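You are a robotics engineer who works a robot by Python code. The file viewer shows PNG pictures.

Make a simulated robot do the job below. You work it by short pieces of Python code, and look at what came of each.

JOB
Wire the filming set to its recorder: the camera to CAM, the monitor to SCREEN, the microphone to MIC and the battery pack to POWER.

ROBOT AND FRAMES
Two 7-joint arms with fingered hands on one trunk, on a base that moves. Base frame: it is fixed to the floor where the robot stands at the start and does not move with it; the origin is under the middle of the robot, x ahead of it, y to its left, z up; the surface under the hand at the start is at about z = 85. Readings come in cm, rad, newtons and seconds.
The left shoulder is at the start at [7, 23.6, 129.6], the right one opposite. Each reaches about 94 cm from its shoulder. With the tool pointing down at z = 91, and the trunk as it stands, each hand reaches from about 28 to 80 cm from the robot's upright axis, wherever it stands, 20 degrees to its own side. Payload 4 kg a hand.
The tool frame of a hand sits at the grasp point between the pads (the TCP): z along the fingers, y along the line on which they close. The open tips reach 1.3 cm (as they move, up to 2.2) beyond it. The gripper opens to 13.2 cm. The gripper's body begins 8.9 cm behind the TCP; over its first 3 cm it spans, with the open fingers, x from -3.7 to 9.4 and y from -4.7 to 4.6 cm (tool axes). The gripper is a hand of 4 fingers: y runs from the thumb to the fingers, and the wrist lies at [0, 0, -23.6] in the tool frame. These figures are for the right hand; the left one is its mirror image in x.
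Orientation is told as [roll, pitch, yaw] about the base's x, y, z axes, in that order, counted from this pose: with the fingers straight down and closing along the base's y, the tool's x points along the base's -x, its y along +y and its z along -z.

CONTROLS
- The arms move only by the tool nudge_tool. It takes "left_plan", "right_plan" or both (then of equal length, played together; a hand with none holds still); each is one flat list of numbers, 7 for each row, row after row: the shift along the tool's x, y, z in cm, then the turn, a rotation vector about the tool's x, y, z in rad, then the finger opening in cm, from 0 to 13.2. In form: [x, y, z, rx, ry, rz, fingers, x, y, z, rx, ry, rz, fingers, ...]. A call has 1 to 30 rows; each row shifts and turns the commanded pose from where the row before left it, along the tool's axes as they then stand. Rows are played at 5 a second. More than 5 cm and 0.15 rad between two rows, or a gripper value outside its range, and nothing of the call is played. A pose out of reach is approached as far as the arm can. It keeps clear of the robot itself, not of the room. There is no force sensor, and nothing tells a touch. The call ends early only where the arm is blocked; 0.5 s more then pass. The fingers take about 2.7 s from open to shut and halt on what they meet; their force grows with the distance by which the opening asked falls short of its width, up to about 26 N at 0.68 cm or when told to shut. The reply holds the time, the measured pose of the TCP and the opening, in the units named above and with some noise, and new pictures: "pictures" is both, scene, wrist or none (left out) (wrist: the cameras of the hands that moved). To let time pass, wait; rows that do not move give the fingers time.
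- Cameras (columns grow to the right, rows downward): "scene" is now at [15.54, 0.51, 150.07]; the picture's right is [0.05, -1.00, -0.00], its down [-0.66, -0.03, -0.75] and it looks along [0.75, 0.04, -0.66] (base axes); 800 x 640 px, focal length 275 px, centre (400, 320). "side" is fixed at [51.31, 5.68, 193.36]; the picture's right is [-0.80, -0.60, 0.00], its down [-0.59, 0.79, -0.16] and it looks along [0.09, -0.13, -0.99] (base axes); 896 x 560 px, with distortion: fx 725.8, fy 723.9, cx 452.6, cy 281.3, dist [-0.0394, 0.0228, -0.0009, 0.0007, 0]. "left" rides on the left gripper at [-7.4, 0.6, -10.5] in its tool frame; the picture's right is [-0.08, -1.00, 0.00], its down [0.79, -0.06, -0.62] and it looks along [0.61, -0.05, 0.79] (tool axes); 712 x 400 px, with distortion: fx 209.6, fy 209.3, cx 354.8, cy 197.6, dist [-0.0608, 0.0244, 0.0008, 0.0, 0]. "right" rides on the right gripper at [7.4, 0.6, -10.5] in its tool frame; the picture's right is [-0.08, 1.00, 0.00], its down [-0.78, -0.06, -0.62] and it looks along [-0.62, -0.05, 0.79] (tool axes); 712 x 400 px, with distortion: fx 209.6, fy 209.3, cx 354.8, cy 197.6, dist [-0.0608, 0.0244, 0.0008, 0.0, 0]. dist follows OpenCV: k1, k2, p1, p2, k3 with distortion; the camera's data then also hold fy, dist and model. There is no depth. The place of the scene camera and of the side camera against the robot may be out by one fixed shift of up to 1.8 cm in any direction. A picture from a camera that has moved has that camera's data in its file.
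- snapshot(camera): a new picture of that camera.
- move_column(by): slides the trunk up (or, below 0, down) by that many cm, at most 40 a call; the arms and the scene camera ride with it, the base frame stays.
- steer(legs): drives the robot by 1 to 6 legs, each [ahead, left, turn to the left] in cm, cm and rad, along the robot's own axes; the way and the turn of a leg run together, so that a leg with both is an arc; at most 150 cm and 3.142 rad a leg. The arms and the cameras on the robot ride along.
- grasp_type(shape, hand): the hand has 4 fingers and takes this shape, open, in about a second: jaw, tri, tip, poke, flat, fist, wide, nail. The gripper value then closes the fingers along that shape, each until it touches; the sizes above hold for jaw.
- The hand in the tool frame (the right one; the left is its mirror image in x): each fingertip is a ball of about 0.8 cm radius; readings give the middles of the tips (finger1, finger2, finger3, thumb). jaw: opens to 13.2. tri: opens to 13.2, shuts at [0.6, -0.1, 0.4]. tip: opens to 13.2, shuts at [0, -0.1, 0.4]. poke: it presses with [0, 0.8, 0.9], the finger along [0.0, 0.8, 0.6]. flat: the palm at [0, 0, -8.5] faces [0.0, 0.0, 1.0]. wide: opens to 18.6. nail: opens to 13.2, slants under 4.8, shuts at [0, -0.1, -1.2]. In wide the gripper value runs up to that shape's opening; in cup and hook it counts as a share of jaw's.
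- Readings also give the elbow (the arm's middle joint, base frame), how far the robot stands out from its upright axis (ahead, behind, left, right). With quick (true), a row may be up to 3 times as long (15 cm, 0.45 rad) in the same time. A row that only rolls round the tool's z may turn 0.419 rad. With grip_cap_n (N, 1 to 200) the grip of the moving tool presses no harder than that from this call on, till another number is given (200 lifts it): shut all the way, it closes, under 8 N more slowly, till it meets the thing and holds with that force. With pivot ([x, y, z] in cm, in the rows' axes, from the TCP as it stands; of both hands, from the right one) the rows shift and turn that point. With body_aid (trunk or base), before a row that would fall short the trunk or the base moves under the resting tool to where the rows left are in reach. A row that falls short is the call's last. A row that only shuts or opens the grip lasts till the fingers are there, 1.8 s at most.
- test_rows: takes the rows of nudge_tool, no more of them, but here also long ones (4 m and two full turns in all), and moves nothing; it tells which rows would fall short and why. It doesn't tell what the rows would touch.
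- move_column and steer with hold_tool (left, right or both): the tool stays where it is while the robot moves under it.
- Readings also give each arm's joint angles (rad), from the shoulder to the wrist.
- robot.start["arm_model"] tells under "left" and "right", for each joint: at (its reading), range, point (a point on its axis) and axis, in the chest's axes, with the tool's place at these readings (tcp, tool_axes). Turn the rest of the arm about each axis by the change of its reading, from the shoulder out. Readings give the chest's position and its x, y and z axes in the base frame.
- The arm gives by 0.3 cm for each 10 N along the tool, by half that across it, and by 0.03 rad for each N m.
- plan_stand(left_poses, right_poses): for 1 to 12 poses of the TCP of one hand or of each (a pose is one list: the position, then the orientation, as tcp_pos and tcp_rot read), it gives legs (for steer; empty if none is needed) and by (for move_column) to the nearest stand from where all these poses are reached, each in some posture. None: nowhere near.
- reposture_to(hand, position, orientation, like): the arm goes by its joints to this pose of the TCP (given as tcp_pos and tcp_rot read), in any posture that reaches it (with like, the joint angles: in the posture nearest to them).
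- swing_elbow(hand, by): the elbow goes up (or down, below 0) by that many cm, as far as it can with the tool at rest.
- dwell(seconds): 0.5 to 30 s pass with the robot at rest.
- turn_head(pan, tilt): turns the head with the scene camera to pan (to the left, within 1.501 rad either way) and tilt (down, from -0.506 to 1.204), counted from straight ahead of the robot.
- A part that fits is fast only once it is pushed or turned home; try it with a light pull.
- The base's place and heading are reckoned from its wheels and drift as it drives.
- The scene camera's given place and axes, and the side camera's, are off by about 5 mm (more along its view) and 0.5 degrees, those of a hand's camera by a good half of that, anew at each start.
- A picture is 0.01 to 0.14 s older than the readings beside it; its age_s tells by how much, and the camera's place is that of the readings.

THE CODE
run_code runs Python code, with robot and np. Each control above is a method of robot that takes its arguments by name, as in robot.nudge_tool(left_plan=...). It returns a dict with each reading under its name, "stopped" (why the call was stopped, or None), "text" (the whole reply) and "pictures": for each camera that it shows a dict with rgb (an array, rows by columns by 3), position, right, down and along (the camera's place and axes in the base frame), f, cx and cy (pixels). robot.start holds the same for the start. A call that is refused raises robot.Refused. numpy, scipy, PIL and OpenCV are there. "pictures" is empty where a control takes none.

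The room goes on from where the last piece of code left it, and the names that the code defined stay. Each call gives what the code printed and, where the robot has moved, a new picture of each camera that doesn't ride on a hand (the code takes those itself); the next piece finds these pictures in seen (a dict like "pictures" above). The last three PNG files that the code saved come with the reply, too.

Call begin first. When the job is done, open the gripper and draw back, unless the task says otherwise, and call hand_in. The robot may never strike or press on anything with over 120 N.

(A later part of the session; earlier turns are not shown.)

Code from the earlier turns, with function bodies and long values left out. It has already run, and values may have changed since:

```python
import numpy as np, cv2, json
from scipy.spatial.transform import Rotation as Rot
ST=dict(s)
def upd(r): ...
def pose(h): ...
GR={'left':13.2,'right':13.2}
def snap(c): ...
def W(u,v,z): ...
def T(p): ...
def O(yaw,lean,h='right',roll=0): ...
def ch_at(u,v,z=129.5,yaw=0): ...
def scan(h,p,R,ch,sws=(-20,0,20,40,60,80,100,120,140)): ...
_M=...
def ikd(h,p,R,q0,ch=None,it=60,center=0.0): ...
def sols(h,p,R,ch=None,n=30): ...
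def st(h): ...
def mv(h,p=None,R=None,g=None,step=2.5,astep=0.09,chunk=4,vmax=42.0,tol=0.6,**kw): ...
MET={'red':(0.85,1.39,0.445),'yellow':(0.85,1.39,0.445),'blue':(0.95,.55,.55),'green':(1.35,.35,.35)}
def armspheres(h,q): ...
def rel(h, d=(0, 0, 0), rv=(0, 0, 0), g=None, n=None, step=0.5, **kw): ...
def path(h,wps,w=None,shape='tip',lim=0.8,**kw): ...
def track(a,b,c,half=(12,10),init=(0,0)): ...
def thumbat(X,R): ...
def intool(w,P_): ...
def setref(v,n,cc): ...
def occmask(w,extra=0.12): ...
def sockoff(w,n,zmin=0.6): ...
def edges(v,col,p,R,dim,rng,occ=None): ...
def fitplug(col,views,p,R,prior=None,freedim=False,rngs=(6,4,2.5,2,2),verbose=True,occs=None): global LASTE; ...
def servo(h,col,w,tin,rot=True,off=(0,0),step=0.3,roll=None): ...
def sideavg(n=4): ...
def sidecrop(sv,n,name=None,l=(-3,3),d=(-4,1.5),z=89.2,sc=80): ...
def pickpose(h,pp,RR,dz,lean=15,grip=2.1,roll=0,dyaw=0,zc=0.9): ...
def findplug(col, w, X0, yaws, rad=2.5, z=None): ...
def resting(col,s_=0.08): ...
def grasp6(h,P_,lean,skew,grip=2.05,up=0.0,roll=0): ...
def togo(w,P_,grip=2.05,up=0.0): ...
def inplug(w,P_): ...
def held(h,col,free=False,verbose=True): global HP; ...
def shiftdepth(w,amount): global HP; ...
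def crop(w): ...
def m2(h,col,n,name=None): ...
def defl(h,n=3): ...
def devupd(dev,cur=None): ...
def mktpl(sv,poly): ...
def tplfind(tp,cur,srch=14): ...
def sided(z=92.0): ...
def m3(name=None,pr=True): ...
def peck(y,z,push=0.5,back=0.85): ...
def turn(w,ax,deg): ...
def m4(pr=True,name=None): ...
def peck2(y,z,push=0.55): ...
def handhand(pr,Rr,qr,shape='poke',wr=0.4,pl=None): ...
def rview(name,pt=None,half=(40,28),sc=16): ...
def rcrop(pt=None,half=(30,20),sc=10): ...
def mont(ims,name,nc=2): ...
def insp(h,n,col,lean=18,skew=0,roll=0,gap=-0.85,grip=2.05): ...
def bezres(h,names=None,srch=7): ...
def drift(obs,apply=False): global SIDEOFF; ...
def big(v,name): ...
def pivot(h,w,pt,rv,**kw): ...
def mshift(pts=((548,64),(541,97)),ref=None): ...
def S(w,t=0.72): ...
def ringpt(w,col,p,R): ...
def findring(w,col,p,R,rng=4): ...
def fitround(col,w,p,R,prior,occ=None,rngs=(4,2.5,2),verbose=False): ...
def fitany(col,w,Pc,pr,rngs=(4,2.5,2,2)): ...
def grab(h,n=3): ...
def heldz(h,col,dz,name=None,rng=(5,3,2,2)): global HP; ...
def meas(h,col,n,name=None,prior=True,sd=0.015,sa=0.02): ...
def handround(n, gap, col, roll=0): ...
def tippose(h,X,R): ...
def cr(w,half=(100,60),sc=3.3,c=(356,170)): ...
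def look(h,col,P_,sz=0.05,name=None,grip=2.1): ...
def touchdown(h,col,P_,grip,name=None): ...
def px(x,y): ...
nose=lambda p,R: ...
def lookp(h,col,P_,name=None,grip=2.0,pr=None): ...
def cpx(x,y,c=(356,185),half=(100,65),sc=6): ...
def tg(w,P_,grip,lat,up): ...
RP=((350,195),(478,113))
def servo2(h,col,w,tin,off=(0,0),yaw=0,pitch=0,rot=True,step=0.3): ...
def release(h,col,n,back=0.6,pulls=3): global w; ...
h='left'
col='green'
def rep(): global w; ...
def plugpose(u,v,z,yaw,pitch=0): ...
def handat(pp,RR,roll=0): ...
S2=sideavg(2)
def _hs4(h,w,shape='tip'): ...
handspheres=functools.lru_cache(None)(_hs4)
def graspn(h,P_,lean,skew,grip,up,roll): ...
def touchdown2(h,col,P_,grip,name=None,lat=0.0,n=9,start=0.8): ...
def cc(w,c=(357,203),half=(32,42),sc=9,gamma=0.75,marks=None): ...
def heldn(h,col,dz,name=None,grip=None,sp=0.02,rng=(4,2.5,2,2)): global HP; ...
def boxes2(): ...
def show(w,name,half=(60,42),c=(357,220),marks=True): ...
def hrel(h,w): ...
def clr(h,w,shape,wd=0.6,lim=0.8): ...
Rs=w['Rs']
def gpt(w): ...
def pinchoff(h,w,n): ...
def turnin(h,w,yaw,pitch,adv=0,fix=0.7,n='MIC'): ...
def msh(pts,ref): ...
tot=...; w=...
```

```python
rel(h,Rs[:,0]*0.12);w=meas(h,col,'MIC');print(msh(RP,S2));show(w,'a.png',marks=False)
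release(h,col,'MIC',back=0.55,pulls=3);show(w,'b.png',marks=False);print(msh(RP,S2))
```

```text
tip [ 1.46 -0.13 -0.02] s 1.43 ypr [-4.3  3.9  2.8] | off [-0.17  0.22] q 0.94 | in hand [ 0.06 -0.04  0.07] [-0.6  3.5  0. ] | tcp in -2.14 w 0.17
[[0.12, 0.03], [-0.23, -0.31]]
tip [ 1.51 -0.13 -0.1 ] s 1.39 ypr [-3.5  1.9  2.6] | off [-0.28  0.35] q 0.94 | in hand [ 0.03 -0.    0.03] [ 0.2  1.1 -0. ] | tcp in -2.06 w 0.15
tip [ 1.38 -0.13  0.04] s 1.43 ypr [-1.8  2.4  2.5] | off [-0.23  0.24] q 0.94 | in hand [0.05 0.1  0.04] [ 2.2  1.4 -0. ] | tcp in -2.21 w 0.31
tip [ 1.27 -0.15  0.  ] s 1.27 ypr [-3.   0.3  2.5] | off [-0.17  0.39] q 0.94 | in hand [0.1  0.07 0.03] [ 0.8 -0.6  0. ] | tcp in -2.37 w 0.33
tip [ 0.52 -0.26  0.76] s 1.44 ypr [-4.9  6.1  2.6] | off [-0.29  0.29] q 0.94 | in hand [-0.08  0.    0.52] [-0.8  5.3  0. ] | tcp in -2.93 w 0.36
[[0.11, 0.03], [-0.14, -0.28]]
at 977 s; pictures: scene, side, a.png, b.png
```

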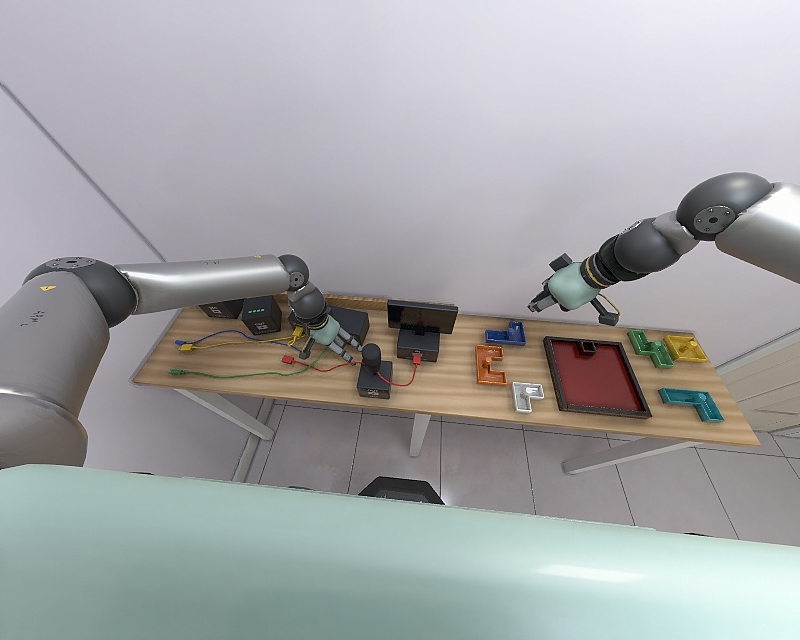

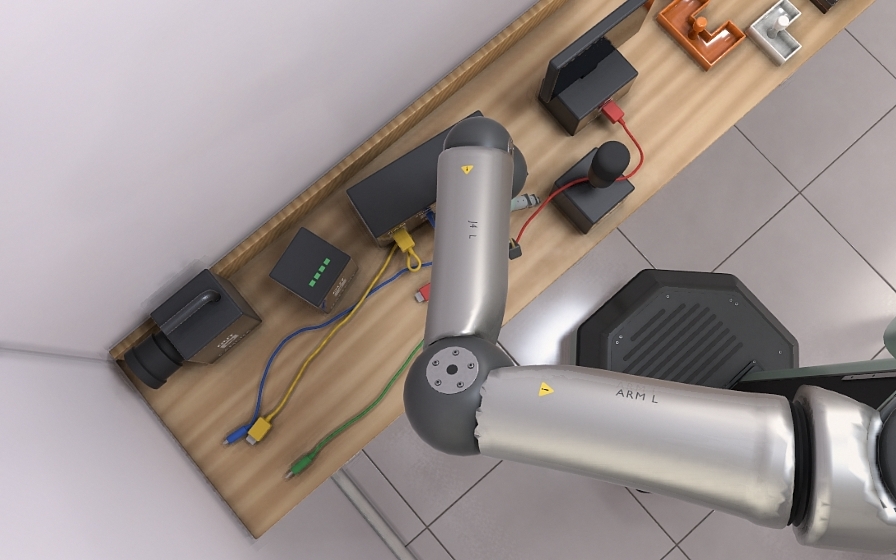

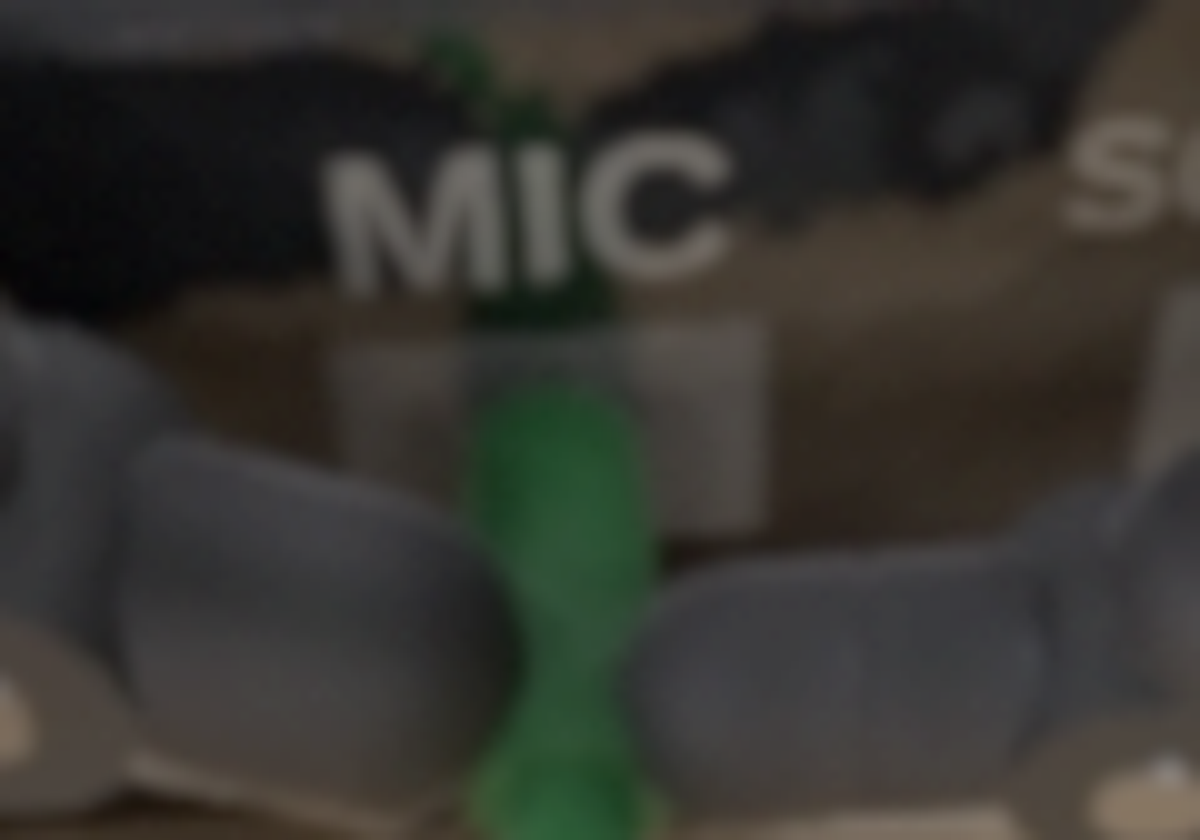

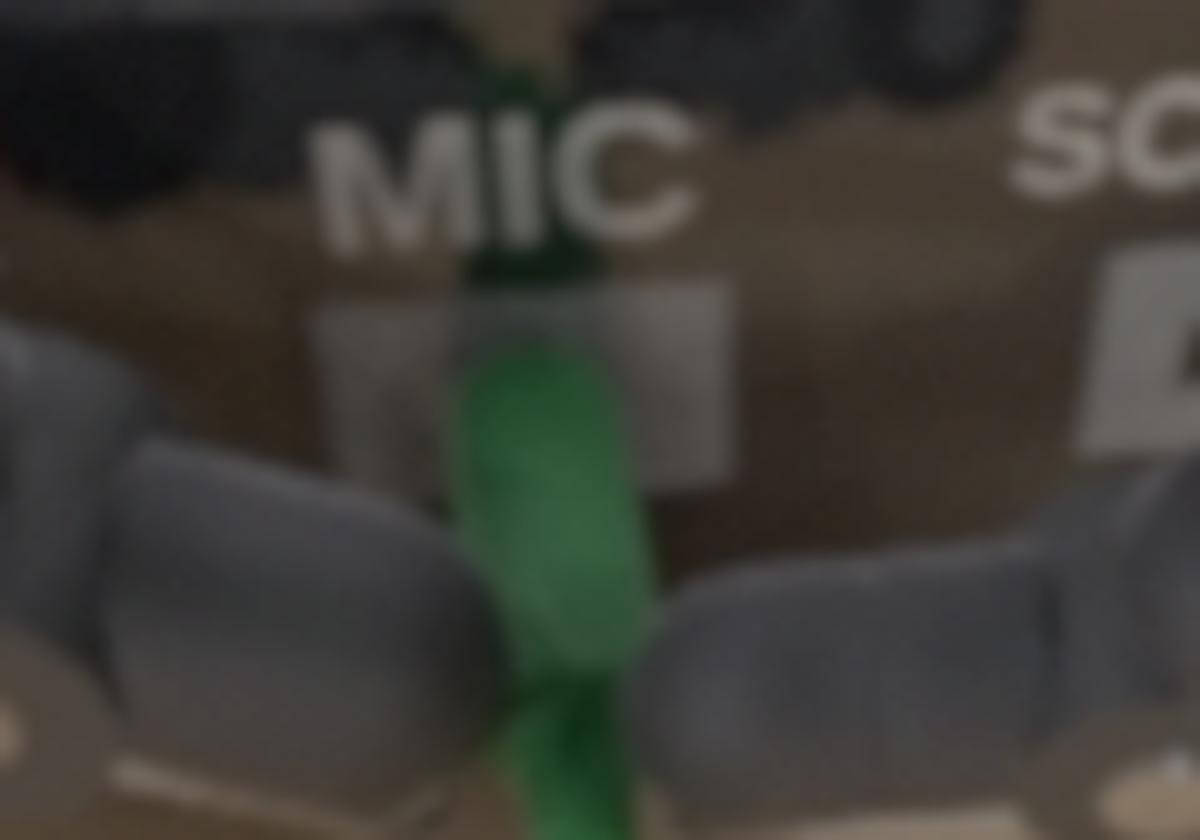

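```python
rel(h,(0,0,0),g=1.3,n=3)
rel(h,-Rs[:,0]*1.5,step=0.5)
w=grab(h);big(w,'a.png')
rel(h,-Rs[:,0]*0.5+[0,0,3],step=0.6)
rel(h,[0,0,5],step=1.2)
w=grab(h);big(w,'b.png');st(h)
PLUGGED=['CAM','POWER','MON','MIC']
```

```text
left uvz [65.34 -3.56 96.63] yaw -17.4 lean 5.2 roll 2.4 w 1.33 elbow [ 47.  19. 136.] q [1.361, 0.831, -1.716, 1.806, -1.26, -0.297, 0.632] chest [ 15.5 -28.8 141.3]
at 984 s; pictures: scene, side, a.png, b.png
```

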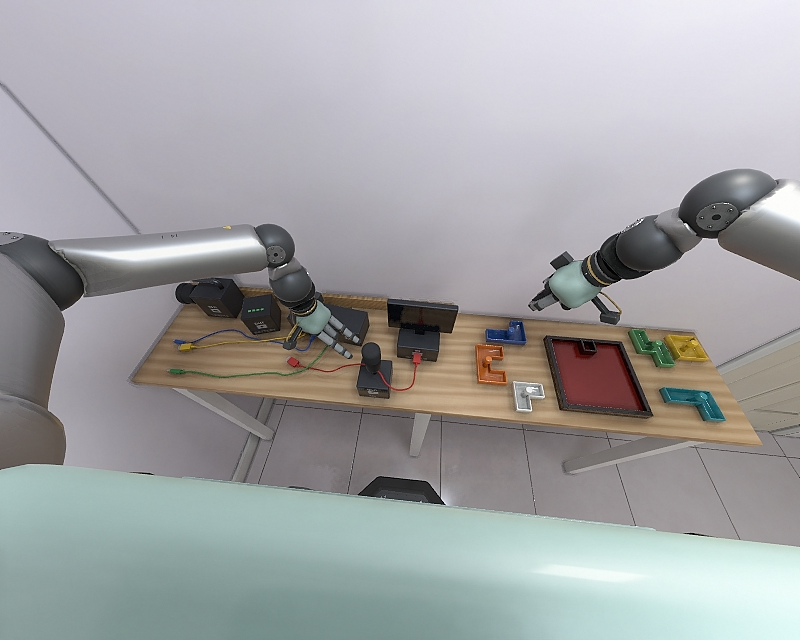

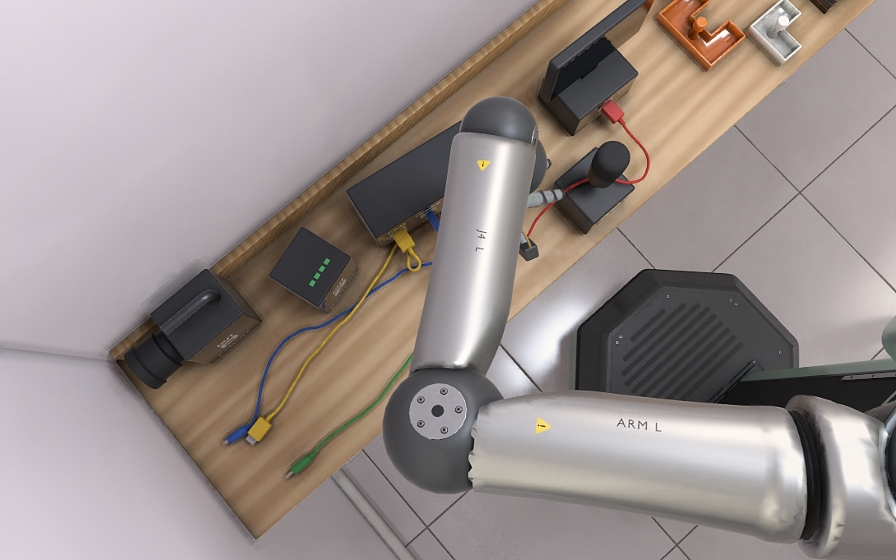

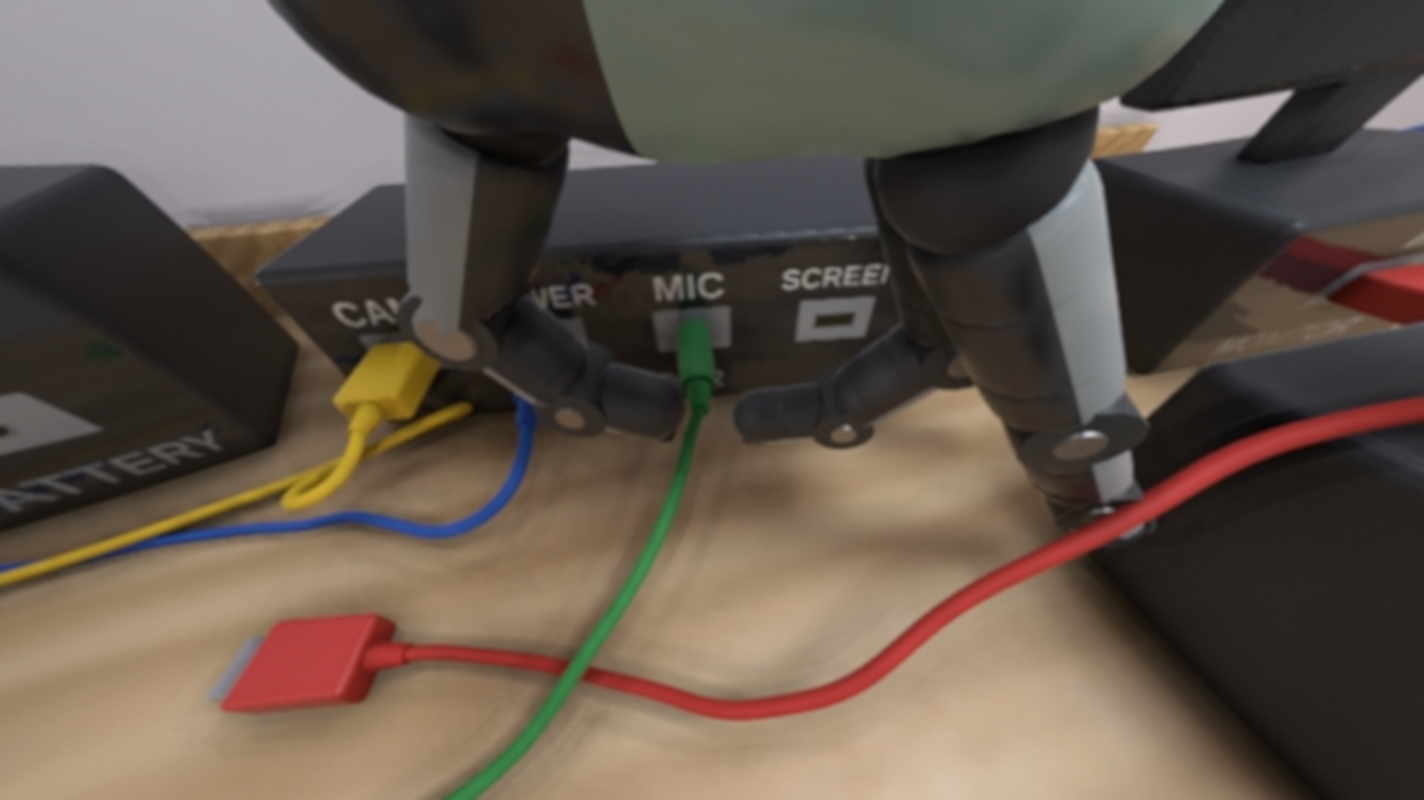

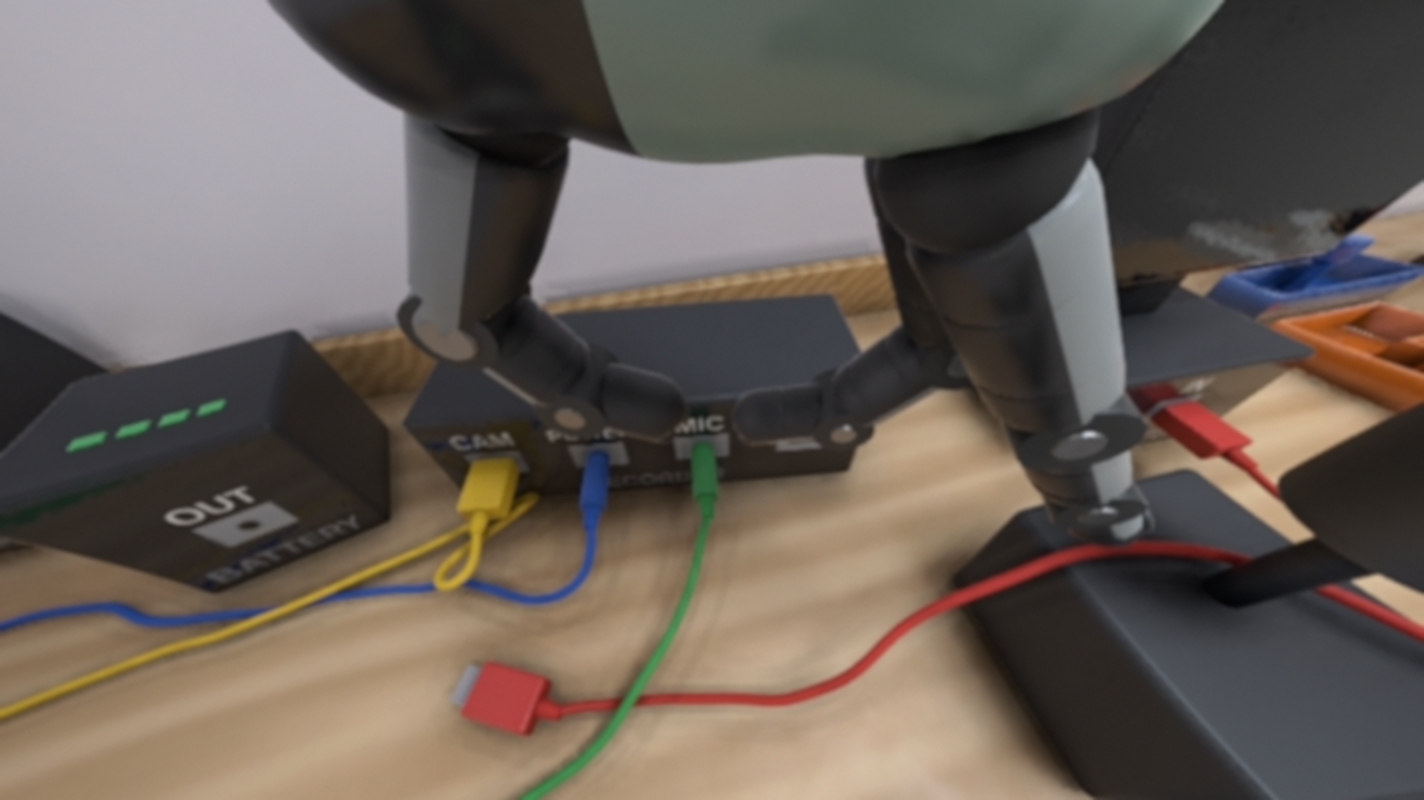

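```python
wp=[(W(62,0,104),O(-25,10,h)),(W(58,12,110),O(-35,15,h))]
print(path(h,wp,w=1.3,shape='nail'))
for a in wp: mv(h,*a)
st(h)
print({k:v for k,v in ST.items() if 'joints allow' in k or 'trunk' in k or 'base' in k or 'stands' in k})
```

```text
clear left [] jmargin 0.18
every row is in reach
True
left uvz [ 58.02  11.86 109.89] yaw -35.0 lean 14.8 roll -0.3 w 1.33 elbow [ 26.  30. 141.] q [1.497, 1.534, -1.527, 2.122, -1.286, -0.007, -0.033] chest [ 15.5 -28.8 141.4]
{'trunk travel left (down, up)': [-89.5, 4.5], 'stands out': [58.3, 28.8, 65.2, 60.5], "right joints allow a turn about the tool's z of": [2.967, -2.967], "left joints allow a turn about the tool's z of": [2.967, -2.967]}
at 988 s; pictures: scene, side
```

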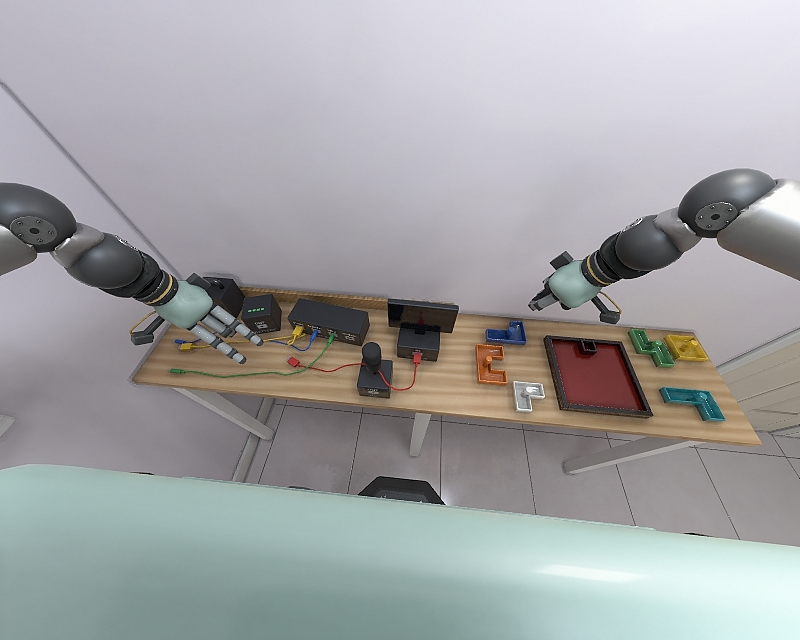

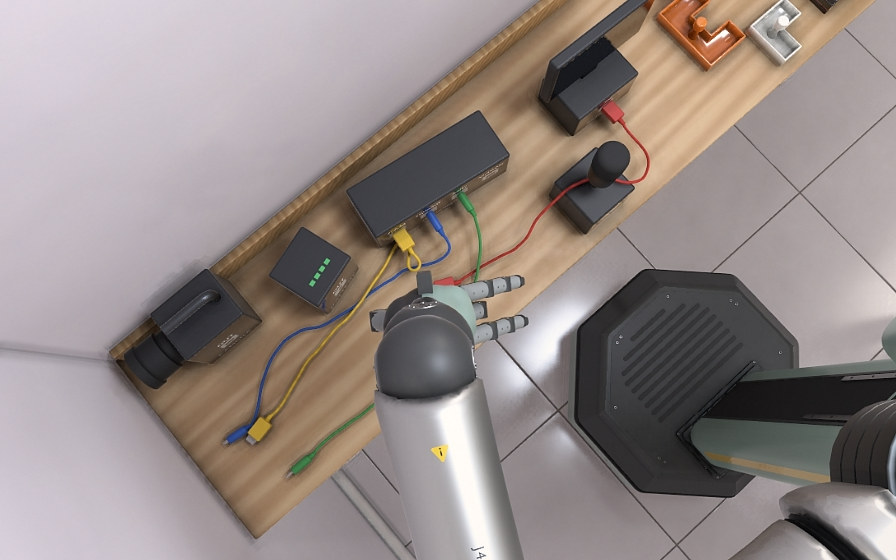

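```python
devupd('rec')
tasks={'redpick':((62,4.5,86.5),90,12),'SCREEN':((67.7,-8.5,89.9),0,12),'bluepick':((65,42.3,84.8),90,0),'BAT':((69,17.8,88.3),16,0),'yelpick':((63.5,39.5,86.5),90,12),'CAMERA':((73.5,35.4,89.9),0,12),'grnpick':((56,38,84.8),90,0),'MICD':((51.7,-18.6,88.3),0,5)}
print('      sw -20,0,20,40,60,80,100,120,140')
for hh in ('left','right'):
  for bv in ((-35,-29,-15) if hh=='left' else (-15,0,10)):
    print(hh,'base',bv)
    for n,(x,yw,ln) in tasks.items():
        print('%9s'%n,scan(hh,W(*x),O(yw,ln,hh),ch_at(15.5,bv,141.4)))
```

```text
CAM [72.11  6.92 89.01] -8.5 moved [ 0.4  -0.05  0.  ]
POWER [71.38  1.63 88.99] -8.7 moved [ 0.3  -0.03  0.  ]
MIC [70.66 -3.7  88.96] -8.5 moved [ 0.21 -0.02  0.  ]
SCREEN [69.91 -9.03 88.94] -8.2 moved [ 0.11 -0.01  0.  ]
      sw -20,0,20,40,60,80,100,120,140
left base -35
  redpick     ----      0.20( -6,108) 0.31( -2,107)     ----          ----      0.04( 13,124) 0.24( 14,130) 0.40( 12,135)     ----     
   SCREEN     ----      0.39(-11,106)     ----          ----      0.07(  9,119) 0.26( 12,125) 0.47( 12,132) 0.33( 10,138)     ----     
 bluepick     ----          ----          ----          ----          ----          ----          ----          ----          ----     
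      BAT     ----      0.36( -1,112) 0.11(  7,119) 0.07( 10,121) 0.10( 12,124) 0.17( 13,127) 0.30( 14,131) 0.50( 13,134) 0.08( 12,138)
  yelpick     ----      0.44(  8,120) 0.44( 11,121) 0.17( 13,126)     ----          ----          ----          ----          ----     
   CAMERA     ----          ----          ----          ----          ----          ----          ----          ----          ----     
  grnpick 0.34( 10,122) 0.59(  9,117) 0.34( 14,122) 0.17( 15,125)     ----          ----          ----          ----      0.31( 14,128)
     MICD 0.15(-19,107) 0.31( -9,107) 0.26( -1,107)     ----          ----      0.08(  9,123) 0.35(  7,130) 0.24(  3,137)     ----     
left base -29
  redpick     ----      0.21( -3,107) 0.28(  2,107) 0.07(  6,110)     ----      0.00( 17,124) 0.21( 17,130) 0.36( 15,135)     ----     
   SCREEN     ----      0.39( -5,106)     ----          ----      0.05( 12,119) 0.24( 14,125) 0.44( 14,132) 0.33( 11,138)     ----     
 bluepick     ----          ----          ----          ----          ----          ----          ----          ----          ----     
      BAT     ----      0.31(  1,110)     ----          ----      0.03( 17,123) 0.15( 19,127) 0.31( 20,131) 0.49( 19,135) 0.03( 17,139)
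  yelpick 0.48(  8,119) 0.71(  9,115) 0.69( 15,116) 0.49( 19,121) 0.39( 20,124) 0.37( 21,127) 0.41( 21,129) 0.52( 21,131) 0.26( 21,133)
   CAMERA 0.06(  9,121) 0.61( 13,119) 0.34( 17,125) 0.17( 17,128)     ----          ----          ----      0.34( 17,130) 0.25( 19,133)
  grnpick 0.32( 10,117) 0.46(  9,112) 0.32( 17,117) 0.22( 20,120) 0.20( 22,123) 0.25( 23,126) 0.35( 24,128) 0.54( 25,131) 0.29( 25,134)
     MICD 0.19(-12,107) 0.29( -3,106) 0.25(  3,107)     ----          ----      0.07(  9,123) 0.33(  7,130) 0.24(  2,137)     ----     
left base -15
  redpick     ----      0.16(  8,107) 0.21( 14,107) 0.09( 17,110)     ----          ----      0.17( 21,130) 0.17( 18,135) 0.00( 12,140)
   SCREEN     ----      0.34(  5,108)     ----          ----      0.03( 17,120) 0.20( 17,126) 0.39( 16,132) 0.33( 13,138) 0.05(  7,143)
 bluepick 0.29( 18,117) 0.45( 20,112) 0.29( 28,117) 0.19( 31,120) 0.19( 33,123) 0.24( 34,125) 0.36( 35,128) 0.54( 35,132) 0.18( 34,135)
      BAT 0.06(  9,111) 0.26( 10,108)     ----          ----          ----      0.12( 30,126) 0.32( 30,131) 0.40( 29,136) 0.00( 25,141)
  yelpick 0.07( 12,113)     ----          ----      0.07( 30,116) 0.10( 33,120) 0.19( 35,125) 0.33( 37,130) 0.51( 36,134) 0.04( 34,138)
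   CAMERA     ----      0.49( 21,113) 0.21( 26,116) 0.19( 30,119) 0.24( 33,123) 0.35( 35,127) 0.51( 36,131) 0.50( 35,136) 0.02( 33,140)
  grnpick     ----      0.33( 14,107)     ----          ----      0.02( 34,119) 0.18( 38,124) 0.38( 40,129) 0.61( 40,134) 0.00( 38,139)
     MICD 0.14( -1,108) 0.26(  6,106) 0.22(  9,107)     ----          ----      0.08(  8,124) 0.32(  6,131) 0.27(  1,137) 0.06( -3,142)
right base -15
  redpick     ----      0.06(-25,113) 0.11(-26,117) 0.14(-26,120) 0.15(-26,123) 0.13(-26,126) 0.10(-25,129) 0.03(-23,133)     ----     
   SCREEN     ----          ----          ----      0.05(-34,118) 0.10(-35,122) 0.21(-35,127) 0.34(-33,132) 0.25(-30,137) 0.08(-26,141)
 bluepick     ----          ----          ----          ----          ----          ----          ----          ----          ----     
      BAT     ----          ----          ----          ----          ----          ----          ----          ----          ----     
  yelpick     ----          ----          ----          ----          ----          ----          ----          ----          ----     
   CAMERA     ----          ----          ----          ----          ----          ----          ----          ----          ----     
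  grnpick     ----          ----          ----          ----          ----          ----          ----          ----          ----     
     MICD 0.17(-30,107) 0.27(-39,106) 0.23(-44,107)     ----          ----      0.07(-46,124) 0.32(-43,131) 0.26(-38,137) 0.02(-32,143)
right base 0
  redpick     ----          ----          ----      0.06(-25,115) 0.19(-27,119) 0.36(-27,124) 0.56(-26,130) 0.31(-22,135) 0.03(-18,139)
   SCREEN     ----      0.36(-21,108)     ----          ----      0.03(-33,120) 0.20(-34,125) 0.39(-33,132) 0.33(-29,138) 0.04(-24,143)
 bluepick     ----          ----          ----          ----          ----          ----          ----          ----          ----     
      BAT     ----          ----          ----          ----          ----          ----          ----          ----          ----     
  yelpick     ----          ----          ----          ----          ----          ----          ----          ----          ----     
   CAMERA     ----          ----          ----          ----          ----          ----          ----          ----          ----     
  grnpick     ----          ----          ----          ----          ----          ----          ----          ----          ----     
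     MICD 0.13(-15,107) 0.31(-24,107) 0.26(-33,108)     ----          ----      0.09(-45,123) 0.36(-45,130) 0.25(-41,137)     ----     
right base 10
  redpick 0.15( -4,108)     ----          ----          ----      0.13(-25,118) 0.33(-26,123) 0.56(-25,130) 0.31(-22,135) 0.01(-17,140)
   SCREEN     ----      0.39(-13,107)     ----          ----      0.04(-30,119) 0.23(-32,125) 0.43(-32,132) 0.33(-28,138)     ----     
 bluepick     ----          ----          ----          ----          ----          ----          ----          ----          ----     
      BAT     ----      0.11( -2,113) 0.17( -3,119) 0.12( -3,122) 0.13( -3,125) 0.18( -3,127) 0.18( -3,130) 0.14( -2,134) 0.04(  0,137)
  yelpick     ----          ----          ----          ----          ----          ----          ----          ----          ----     
   CAMERA     ----          ----          ----          ----          ----          ----          ----          ----          ----     
  grnpick     ----          ----          ----          ----          ----          ----          ----          ----          ----     
     MICD 0.07( -3,108) 0.31(-12,107) 0.24(-21,107)     ----          ----      0.12(-41,123) 0.39(-42,130) 0.29(-40,136)     ----
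at 988 s; pictures: none, as the robot has not moved
```

```python
for bv in (-15,-10,-5,0):
    ch=ch_at(15.5,bv,141.4);print('base',bv)
    print('R pick   ',scan('right',W(62,4.5,86.5),O(90,12,'right'),ch))
    print('R mid    ',scan('right',W(63,0,95),O(45,12,'right'),ch))
    print('R SCREEN ',scan('right',W(67.7,-8.5,89.9),O(2,12,'right'),ch))
    print('L fist   ',scan('left',W(76,1,94),O(-61,25,'left'),ch))
    print('L park   ',scan('left',W(70,15,112),O(-61,25,'left'),ch))
for n in('yelpick','grnpick','CAMERA'):
    x,yw,ln=tasks[n];s=sols('left',W(*x),O(yw,ln,'left'),ch_at(15.5,-20,141.4),12);print(n,[(round(a[0]),round(a[1],2),a[2].round(2).tolist(),a[3].round(0).tolist()) for a in s[-2:]])
print(_M['left'][5:])
```

```text
base -15
R pick        ----      0.06(-25,113) 0.11(-26,117) 0.14(-26,120) 0.15(-26,123) 0.13(-26,126) 0.10(-25,129) 0.03(-23,133)     ----     
R mid         ----      0.14(-27,110)     ----          ----      0.06(-32,124) 0.21(-32,129) 0.27(-30,135) 0.18(-28,140) 0.05(-24,145)
R SCREEN      ----          ----      0.12(-32,114) 0.05(-34,118) 0.11(-35,122) 0.22(-35,127) 0.35(-33,132) 0.25(-30,137) 0.08(-26,141)
L fist        ----          ----          ----      0.08( 22,117) 0.25( 26,121) 0.45( 28,127) 0.69( 28,133) 0.37( 27,139) 0.00( 23,143)
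L park        ----          ----          ----          ----          ----      0.15( 39,137) 0.47( 39,144)     ----          ----     
base -10
R pick        ----      0.14(-23,112) 0.22(-25,115) 0.21(-26,117) 0.27(-27,121) 0.31(-27,125) 0.26(-25,129) 0.18(-23,134) 0.03(-20,138)
R mid     0.01(-19,111) 0.21(-25,109) 0.00(-24,112)     ----      0.01(-32,123) 0.19(-32,129) 0.40(-31,135) 0.31(-27,141) 0.15(-23,146)
R SCREEN      ----          ----          ----          ----      0.07(-35,121) 0.20(-35,126) 0.37(-33,132) 0.34(-30,137) 0.07(-26,142)
L fist        ----          ----          ----      0.12( 25,117) 0.28( 29,121) 0.47( 31,127) 0.70( 31,133) 0.37( 28,139) 0.01( 24,143)
L park        ----          ----          ----          ----          ----      0.17( 42,136) 0.48( 42,144) 0.07( 40,152)     ----     
base -5
R pick        ----      0.17(-20,111) 0.09(-23,113) 0.13(-26,116) 0.23(-27,120) 0.37(-27,124) 0.41(-26,130) 0.31(-23,135) 0.03(-19,139)
R mid     0.06(-16,109) 0.27(-22,108) 0.17(-24,110)     ----          ----      0.18(-32,128) 0.40(-31,135) 0.38(-27,141) 0.13(-22,147)
R SCREEN      ----          ----          ----          ----      0.05(-34,120) 0.20(-35,126) 0.39(-33,132) 0.34(-30,138) 0.06(-25,142)
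L fist    0.10( 12,112) 0.00( 18,113) 0.06( 23,114) 0.17( 27,117) 0.31( 31,122) 0.49( 32,127) 0.71( 32,133) 0.37( 30,138) 0.03( 26,143)
L park        ----          ----          ----          ----          ----      0.18( 45,136) 0.50( 46,144) 0.16( 43,152)     ----     
base 0
R pick        ----          ----          ----      0.06(-25,115) 0.19(-27,119) 0.36(-27,124) 0.56(-26,130) 0.31(-22,135) 0.03(-18,139)
R mid     0.10(-12,108) 0.25(-19,107) 0.15(-22,109)     ----          ----      0.17(-32,128) 0.41(-30,135) 0.36(-27,142) 0.09(-21,147)
R SCREEN      ----      0.36(-21,107)     ----          ----      0.04(-33,119) 0.21(-34,125) 0.40(-33,132) 0.33(-30,138) 0.04(-24,143)
L fist    0.14( 15,112) 0.14( 21,113) 0.14( 25,114) 0.22( 30,118) 0.34( 32,122) 0.51( 34,127) 0.72( 33,133) 0.37( 31,138) 0.05( 27,143)
L park        ----          ----          ----          ----          ----      0.19( 48,136) 0.50( 48,144) 0.24( 45,152)     ----     
yelpick [(122, np.float64(0.54), [1.28, 1.03, -2.0, 1.13, -0.93, -0.07, 1.74], [41.0, 32.0, 134.0]), (128, np.float64(0.4), [1.37, 1.01, -2.17, 1.14, -0.87, -0.01, 1.81], [42.0, 32.0, 136.0])]
grnpick [(129, np.float64(0.42), [1.31, 1.21, -2.14, 1.3, -0.76, 0.11, 1.74], [36.0, 35.0, 136.0]), (132, np.float64(0.32), [1.38, 1.19, -2.25, 1.31, -0.72, 0.13, 1.77], [36.0, 35.0, 137.0])]
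CAMERA [(126, np.float64(0.4), [1.42, 0.96, -2.16, 1.03, -0.69, 0.22, 0.24], [44.0, 31.0, 137.0]), (129, np.float64(0.32), [1.46, 0.95, -2.24, 1.05, -0.65, 0.24, 0.29], [44.0, 30.0, 137.0])]
(array([-1.152, -0.401, -2.566,  0.035, -1.466, -2.007, -3.002]), array([2.967, 2.566, 2.566, 2.513, 1.466, 2.007, 3.002]))
at 988 s; pictures: none, as the robot has not moved
```

```python
h='left'
wp=[(W(68,8,108),O(-50,22,h)),(W(74,6,106),O(-61,25,h))]
print(path(h,wp,w=1.3,shape='nail'))
for a in wp: mv(h,*a)
upd(robot.grasp_type(shape='fist',hand='left'));GR['left']=0.0;print(ST['left_fingertips'],ST['left_width'])
st('left');st('right')
print([k for k in ST if 'base' in k],ST.get('base_pos'),ST.get('base_heading'))
w=grab('left');big(w,'a.png')
```

```text
clear left [] jmargin 0.20
every row is in reach
True
[[-2.27, -3.94, -9.96], [0.04, 0.22, 0.81], [2.32, -3.99, -10.15], [-0.02, -0.7, 0.2]] 0.0
left uvz [ 74.27   5.79 105.86] yaw -60.8 lean 24.9 roll 0.1 w 0.0 elbow [ 40.  24. 140.] q [1.452, 1.098, -1.621, 1.522, -1.058, 0.209, -0.618] chest [ 15.5 -28.7 141.8]
right uvz [ 68.93 -53.97 111.91] yaw 50.1 lean 21.9 roll 0.1 w 0.0 elbow [ 40. -82. 142.] q [1.567, 1.122, -1.587, 1.969, -1.168, -0.002, -0.021] chest [ 15.5 -28.7 141.8]
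[] None None
at 994 s; pictures: scene, side, a.png
```

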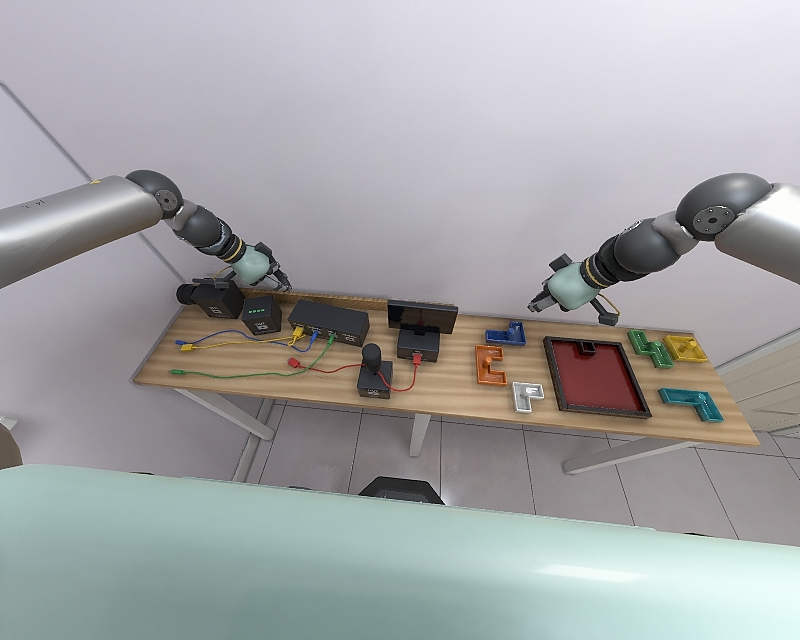

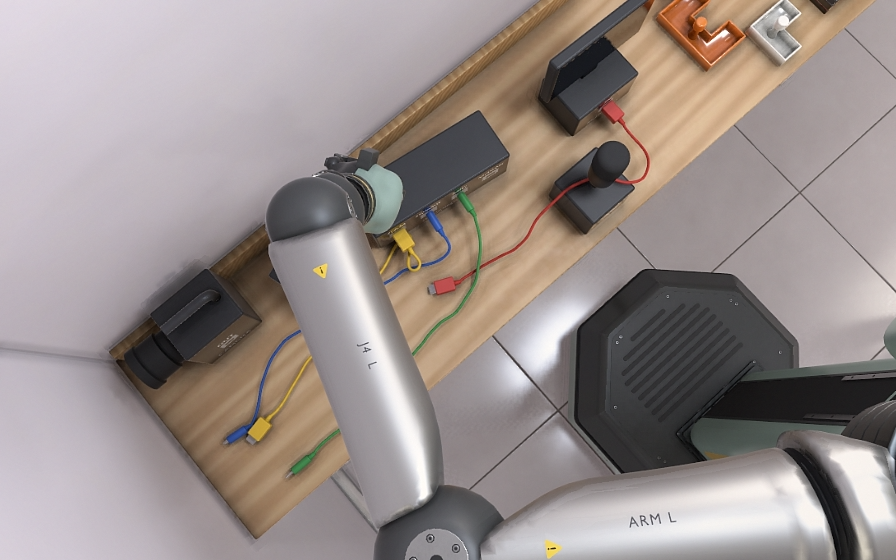

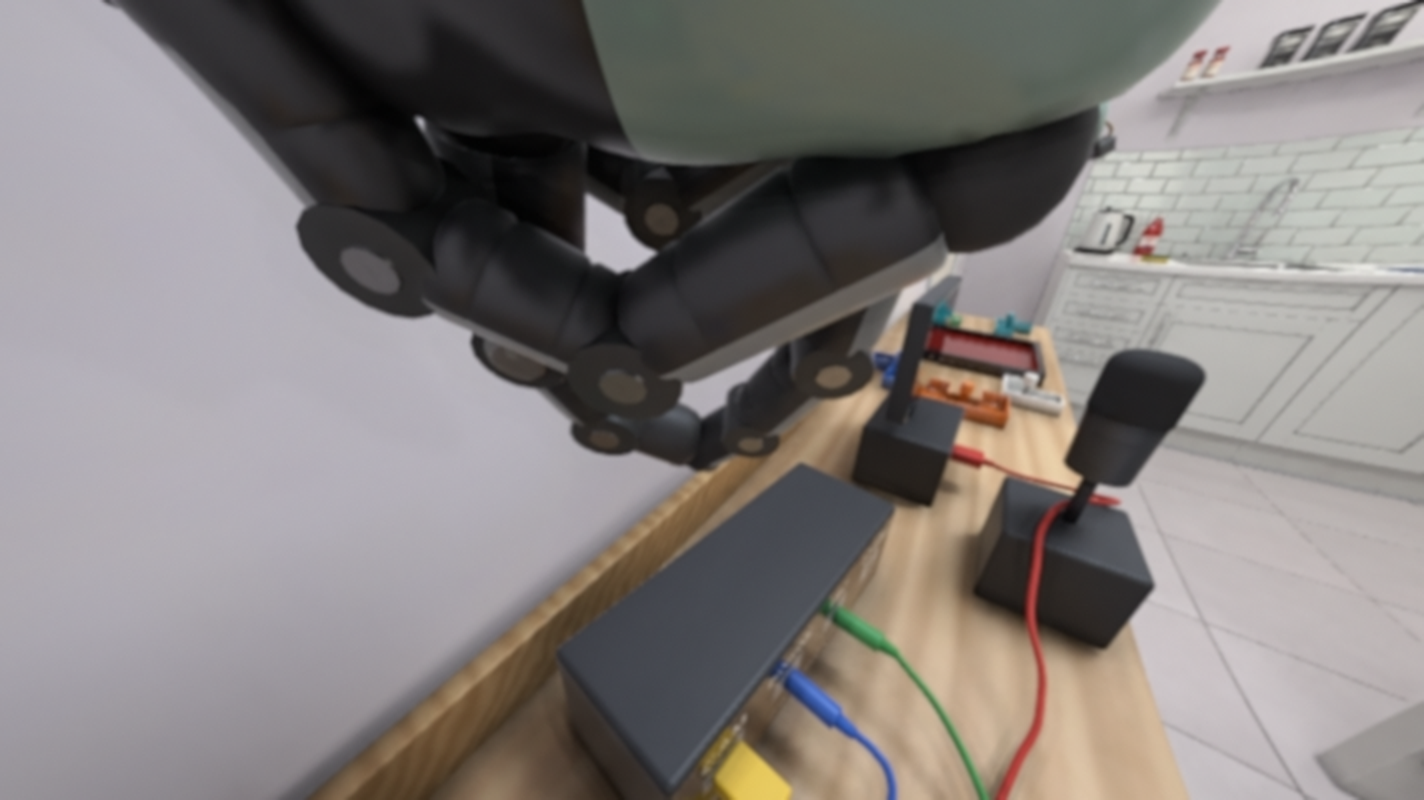

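```python
for d in (11,10):
    r=upd(robot.steer(legs=[[0,d,0]],hold_tool='left'));st('left')
    if r.get('stopped') or T(ST['left_elbow'])[1]>39: print(r['text']);break
st('right');print(r['text'][:600])
```

```text
left uvz [ 74.1    6.16 105.86] yaw -60.7 lean 24.9 roll 0.1 w 0.0 elbow [ 44.  33. 139.] q [1.456, 0.963, -1.616, 1.674, -1.03, 0.073, -0.363] chest [ 15.4 -17.5 141.4]
left uvz [ 74.13   5.78 105.91] yaw -60.8 lean 24.9 roll 0.1 w 0.0 elbow [ 49.  38. 138.] q [1.433, 0.773, -1.581, 1.702, -1.045, -0.045, -0.18] chest [ 15.3  -7.8 141.5]
right uvz [ 68.8  -33.05 111.96] yaw 50.0 lean 22.0 roll 0.0 w 0.0 elbow [ 40. -61. 142.] q [1.576, 1.122, -1.583, 1.972, -1.176, 0.003, -0.016] chest [ 15.3  -7.8 141.5]
time_s: 999.6
left_tcp_pos: [73.62, -10.4, 105.91]
left_tcp_rot: [-0.001, 0.435, 1.862]
left_width: 0.0
left_shape: fist
left_fingertips: [[-2.27, -3.94, -9.96], [0.04, -0.32, 0.72], [2.32, -3.99, -10.15], [-0.04, -1.09, 0.0]]
left_joint angles: [1.433, 0.773, -1.581, 1.702, -1.045, -0.045, -0.18]
left_elbow: [55.7, 26.54, 137.83]
right_tcp_pos: [60.02, -47.16, 111.96]
right_tcp_rot: [0.0, -0.384, 0.654]
right_width: 0.0
right_shape: fist
right_fingertips: [[2.34, -3.89, -9.78], [0.04, -0.44, 0.49], [-2.28, -4.03, -10.04], [-0.02, -1.24, 0.03]]
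right_joint angles: [1.576, 1.122, -1.583, 1.972,
at 1000 s; pictures: scene, side
```

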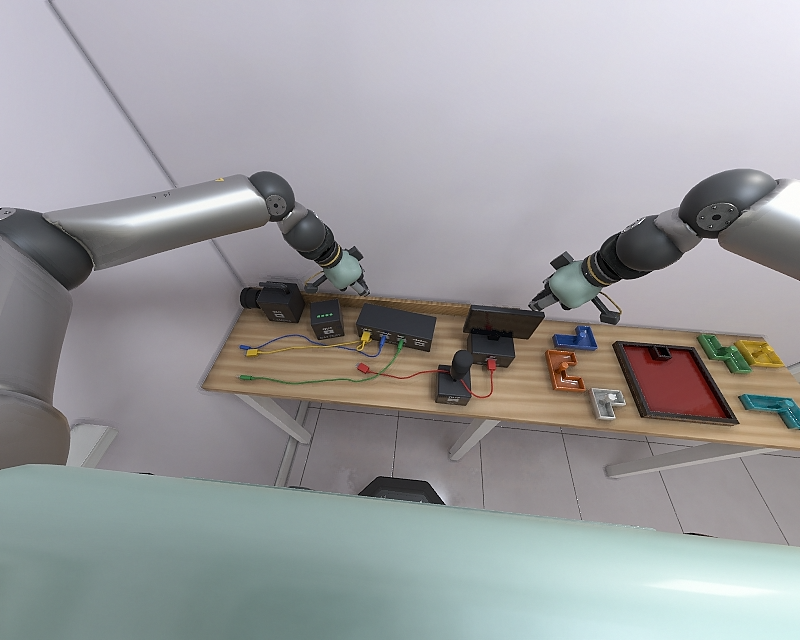

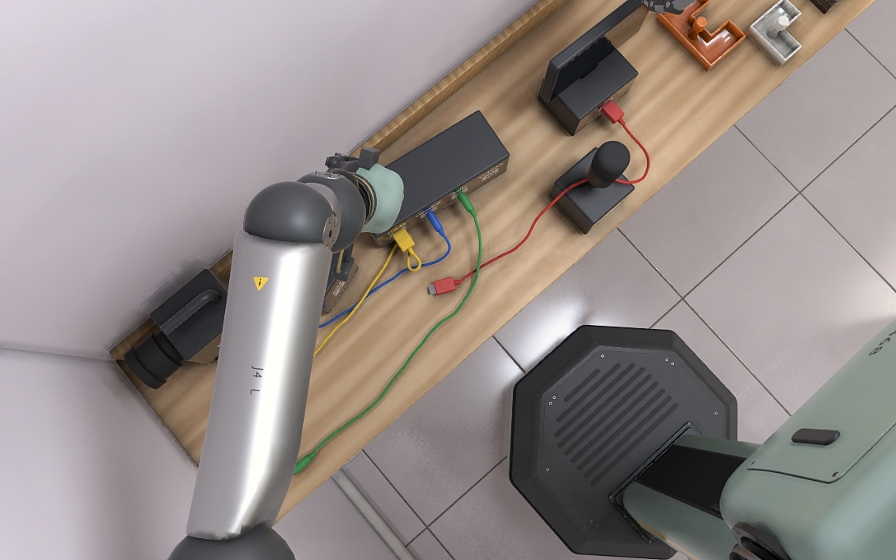

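```python
h='right';col='red'
upd(robot.grasp_type(shape='tip',hand='right'));GR['right']=3.0
rel(h,(0,0,0),g=3.0,n=1,grip_cap_n=5)
def hh_clear(pr,Rr,qr,shr='tip',wr=3.0,pl=None,ql=None,shl='poke',wl=0.0):
    p,R=pl or pose('left');N,P,r=handspheres('left',wl,shl);A=P@R.T+p;N2,X2,r2=armspheres('left',np.array(ST['left_joint angles']) if ql is None else ql);NA=N+N2;A=np.vstack([A,X2]);ra=np.r_[r,r2]
    N,P,r=handspheres('right',wr,shr);B=P@Rr.T+pr;N2,X2,r2=armspheres('right',qr);NB=N+N2;B=np.vstack([B,X2]);rb=np.r_[r,r2]
    D=np.linalg.norm(A[:,None]-B[None],axis=2)-ra[:,None]-rb[None];i,j=np.unravel_index(D.argmin(),D.shape);return round(float(D.min()),1),NA[i],NB[j]
def hhpath(wps,**kw):
    q=np.array(ST['right_joint angles']);p0,Ra=pose('right');o=[]
    for p,R in wps:
        rv=Rot.from_matrix(Ra.T@R).as_rotvec();best=None
        for t in np.linspace(0,1,7)[1:]:
            pp=p0+(p-p0)*t;RR=Ra@Rot.from_rotvec(rv*t).as_matrix();q,e,m=ikd('right',pp,RR,q);c=hh_clear(pp,RR,q,**kw)
            if best is None or c[0]<best[0]: best=c
        o.append(best);p0,Ra=p,R
    print('hand-hand',o)
wp=[(W(64,-18,112),O(30,18,h)),(W(63,-6,110),O(10,15,h)),(W(63,-5,98),O(0,15,h))]
print(path(h,wp));hhpath(wp)
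```

```text
clear right [] jmargin 0.00
every row is in reach
True
hand-hand [(12.5, 'f3', 'f3'), (3.7, 'f1', 'f3'), (2.1, 'f1', 'f3')]
at 1004 s; pictures: scene, side
```

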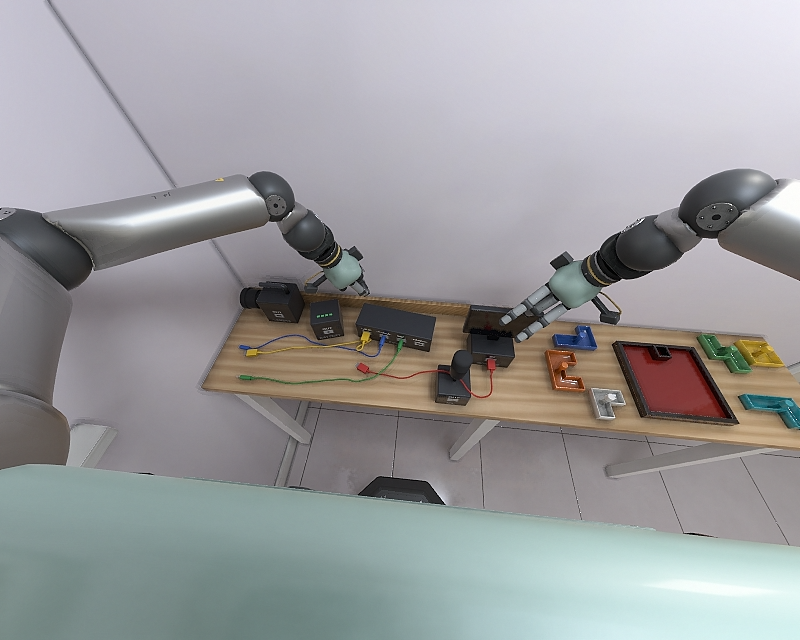

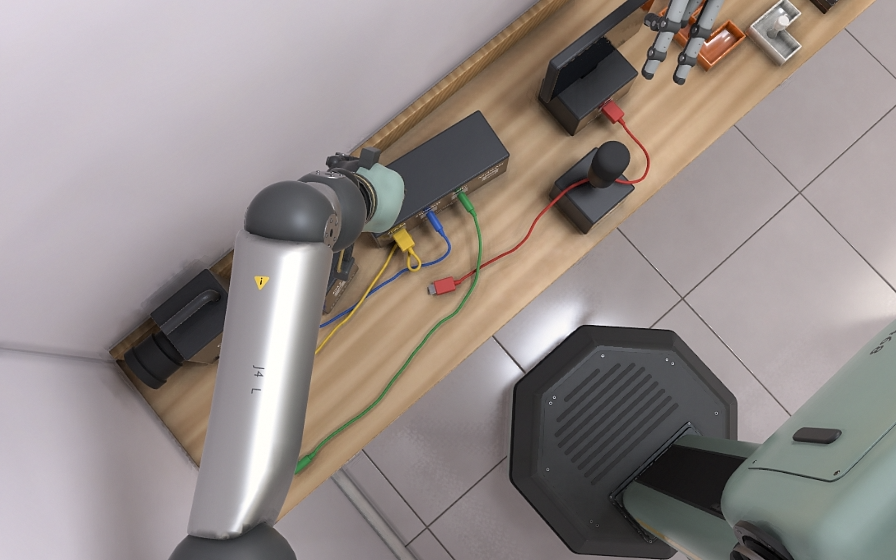

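```python
wp=[(W(64,-19,111),O(30,24,h)),(W(62,-8,108),O(12,22,h)),(W(62,-6.5,97),O(0,15,h))]
print(path(h,wp));hhpath(wp)
for a in wp: mv(h,*a)
st(h)
v,obs=bezres(h);drift(obs);big(v,'a.png')
```

```text
clear right [] jmargin 0.00
every row is in reach
True
hand-hand [(13.2, 'f3', 'f3'), (5.2, 'f1', 'f3'), (4.5, 'f1', 'f3')]
right uvz [62.26 -6.11 96.85] yaw 0.1 lean 15.1 roll 0.1 w 2.98 elbow [ 57. -32. 140.] q [1.562, 0.096, -2.016, 1.775, -1.157, -0.361, 1.669] chest [ 15.4  -7.7 141.4]
CAM q 1.41 [-0.94 -0.96] spread 3.27 False
POWER q 1.13 [-2.3 -1.8] spread 6.02 False
MIC q 1.47 [ 0.74 -0.15] spread 3.59 False
SCREEN q 0.91 [-1.5  -0.35] spread 3.92 False
BAT q 1.69 [5.93 7.94] spread 1.80 False
MON q 1.15 [ 2.48 -0.95] spread 5.85 False
numpy/_core/fromnumeric.py:3860: RuntimeWarning: Mean of empty slice.
  return _methods._mean(a, axis=axis, dtype=dtype,
numpy/_core/_methods.py:144: RuntimeWarning: invalid value encountered in scalar divide
  ret = ret.dtype.type(ret / rcount)
numpy/_core/_methods.py:222: RuntimeWarning: Degrees of freedom <= 0 for slice
  ret = _var(a, axis=axis, dtype=dtype, out=out, ddof=ddof,
numpy/_core/_methods.py:180: RuntimeWarning: invalid value encountered in divide
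  arrmean = um.true_divide(arrmean, div, out=arrmean,
numpy/_core/_methods.py:214: RuntimeWarning: invalid value encountered in scalar divide
  ret = ret.dtype.type(ret / rcount)
drift uv [0. 0.] deg 0.00 dz 0.00 rms nan
at 1009 s; pictures: scene, side, a.png
```

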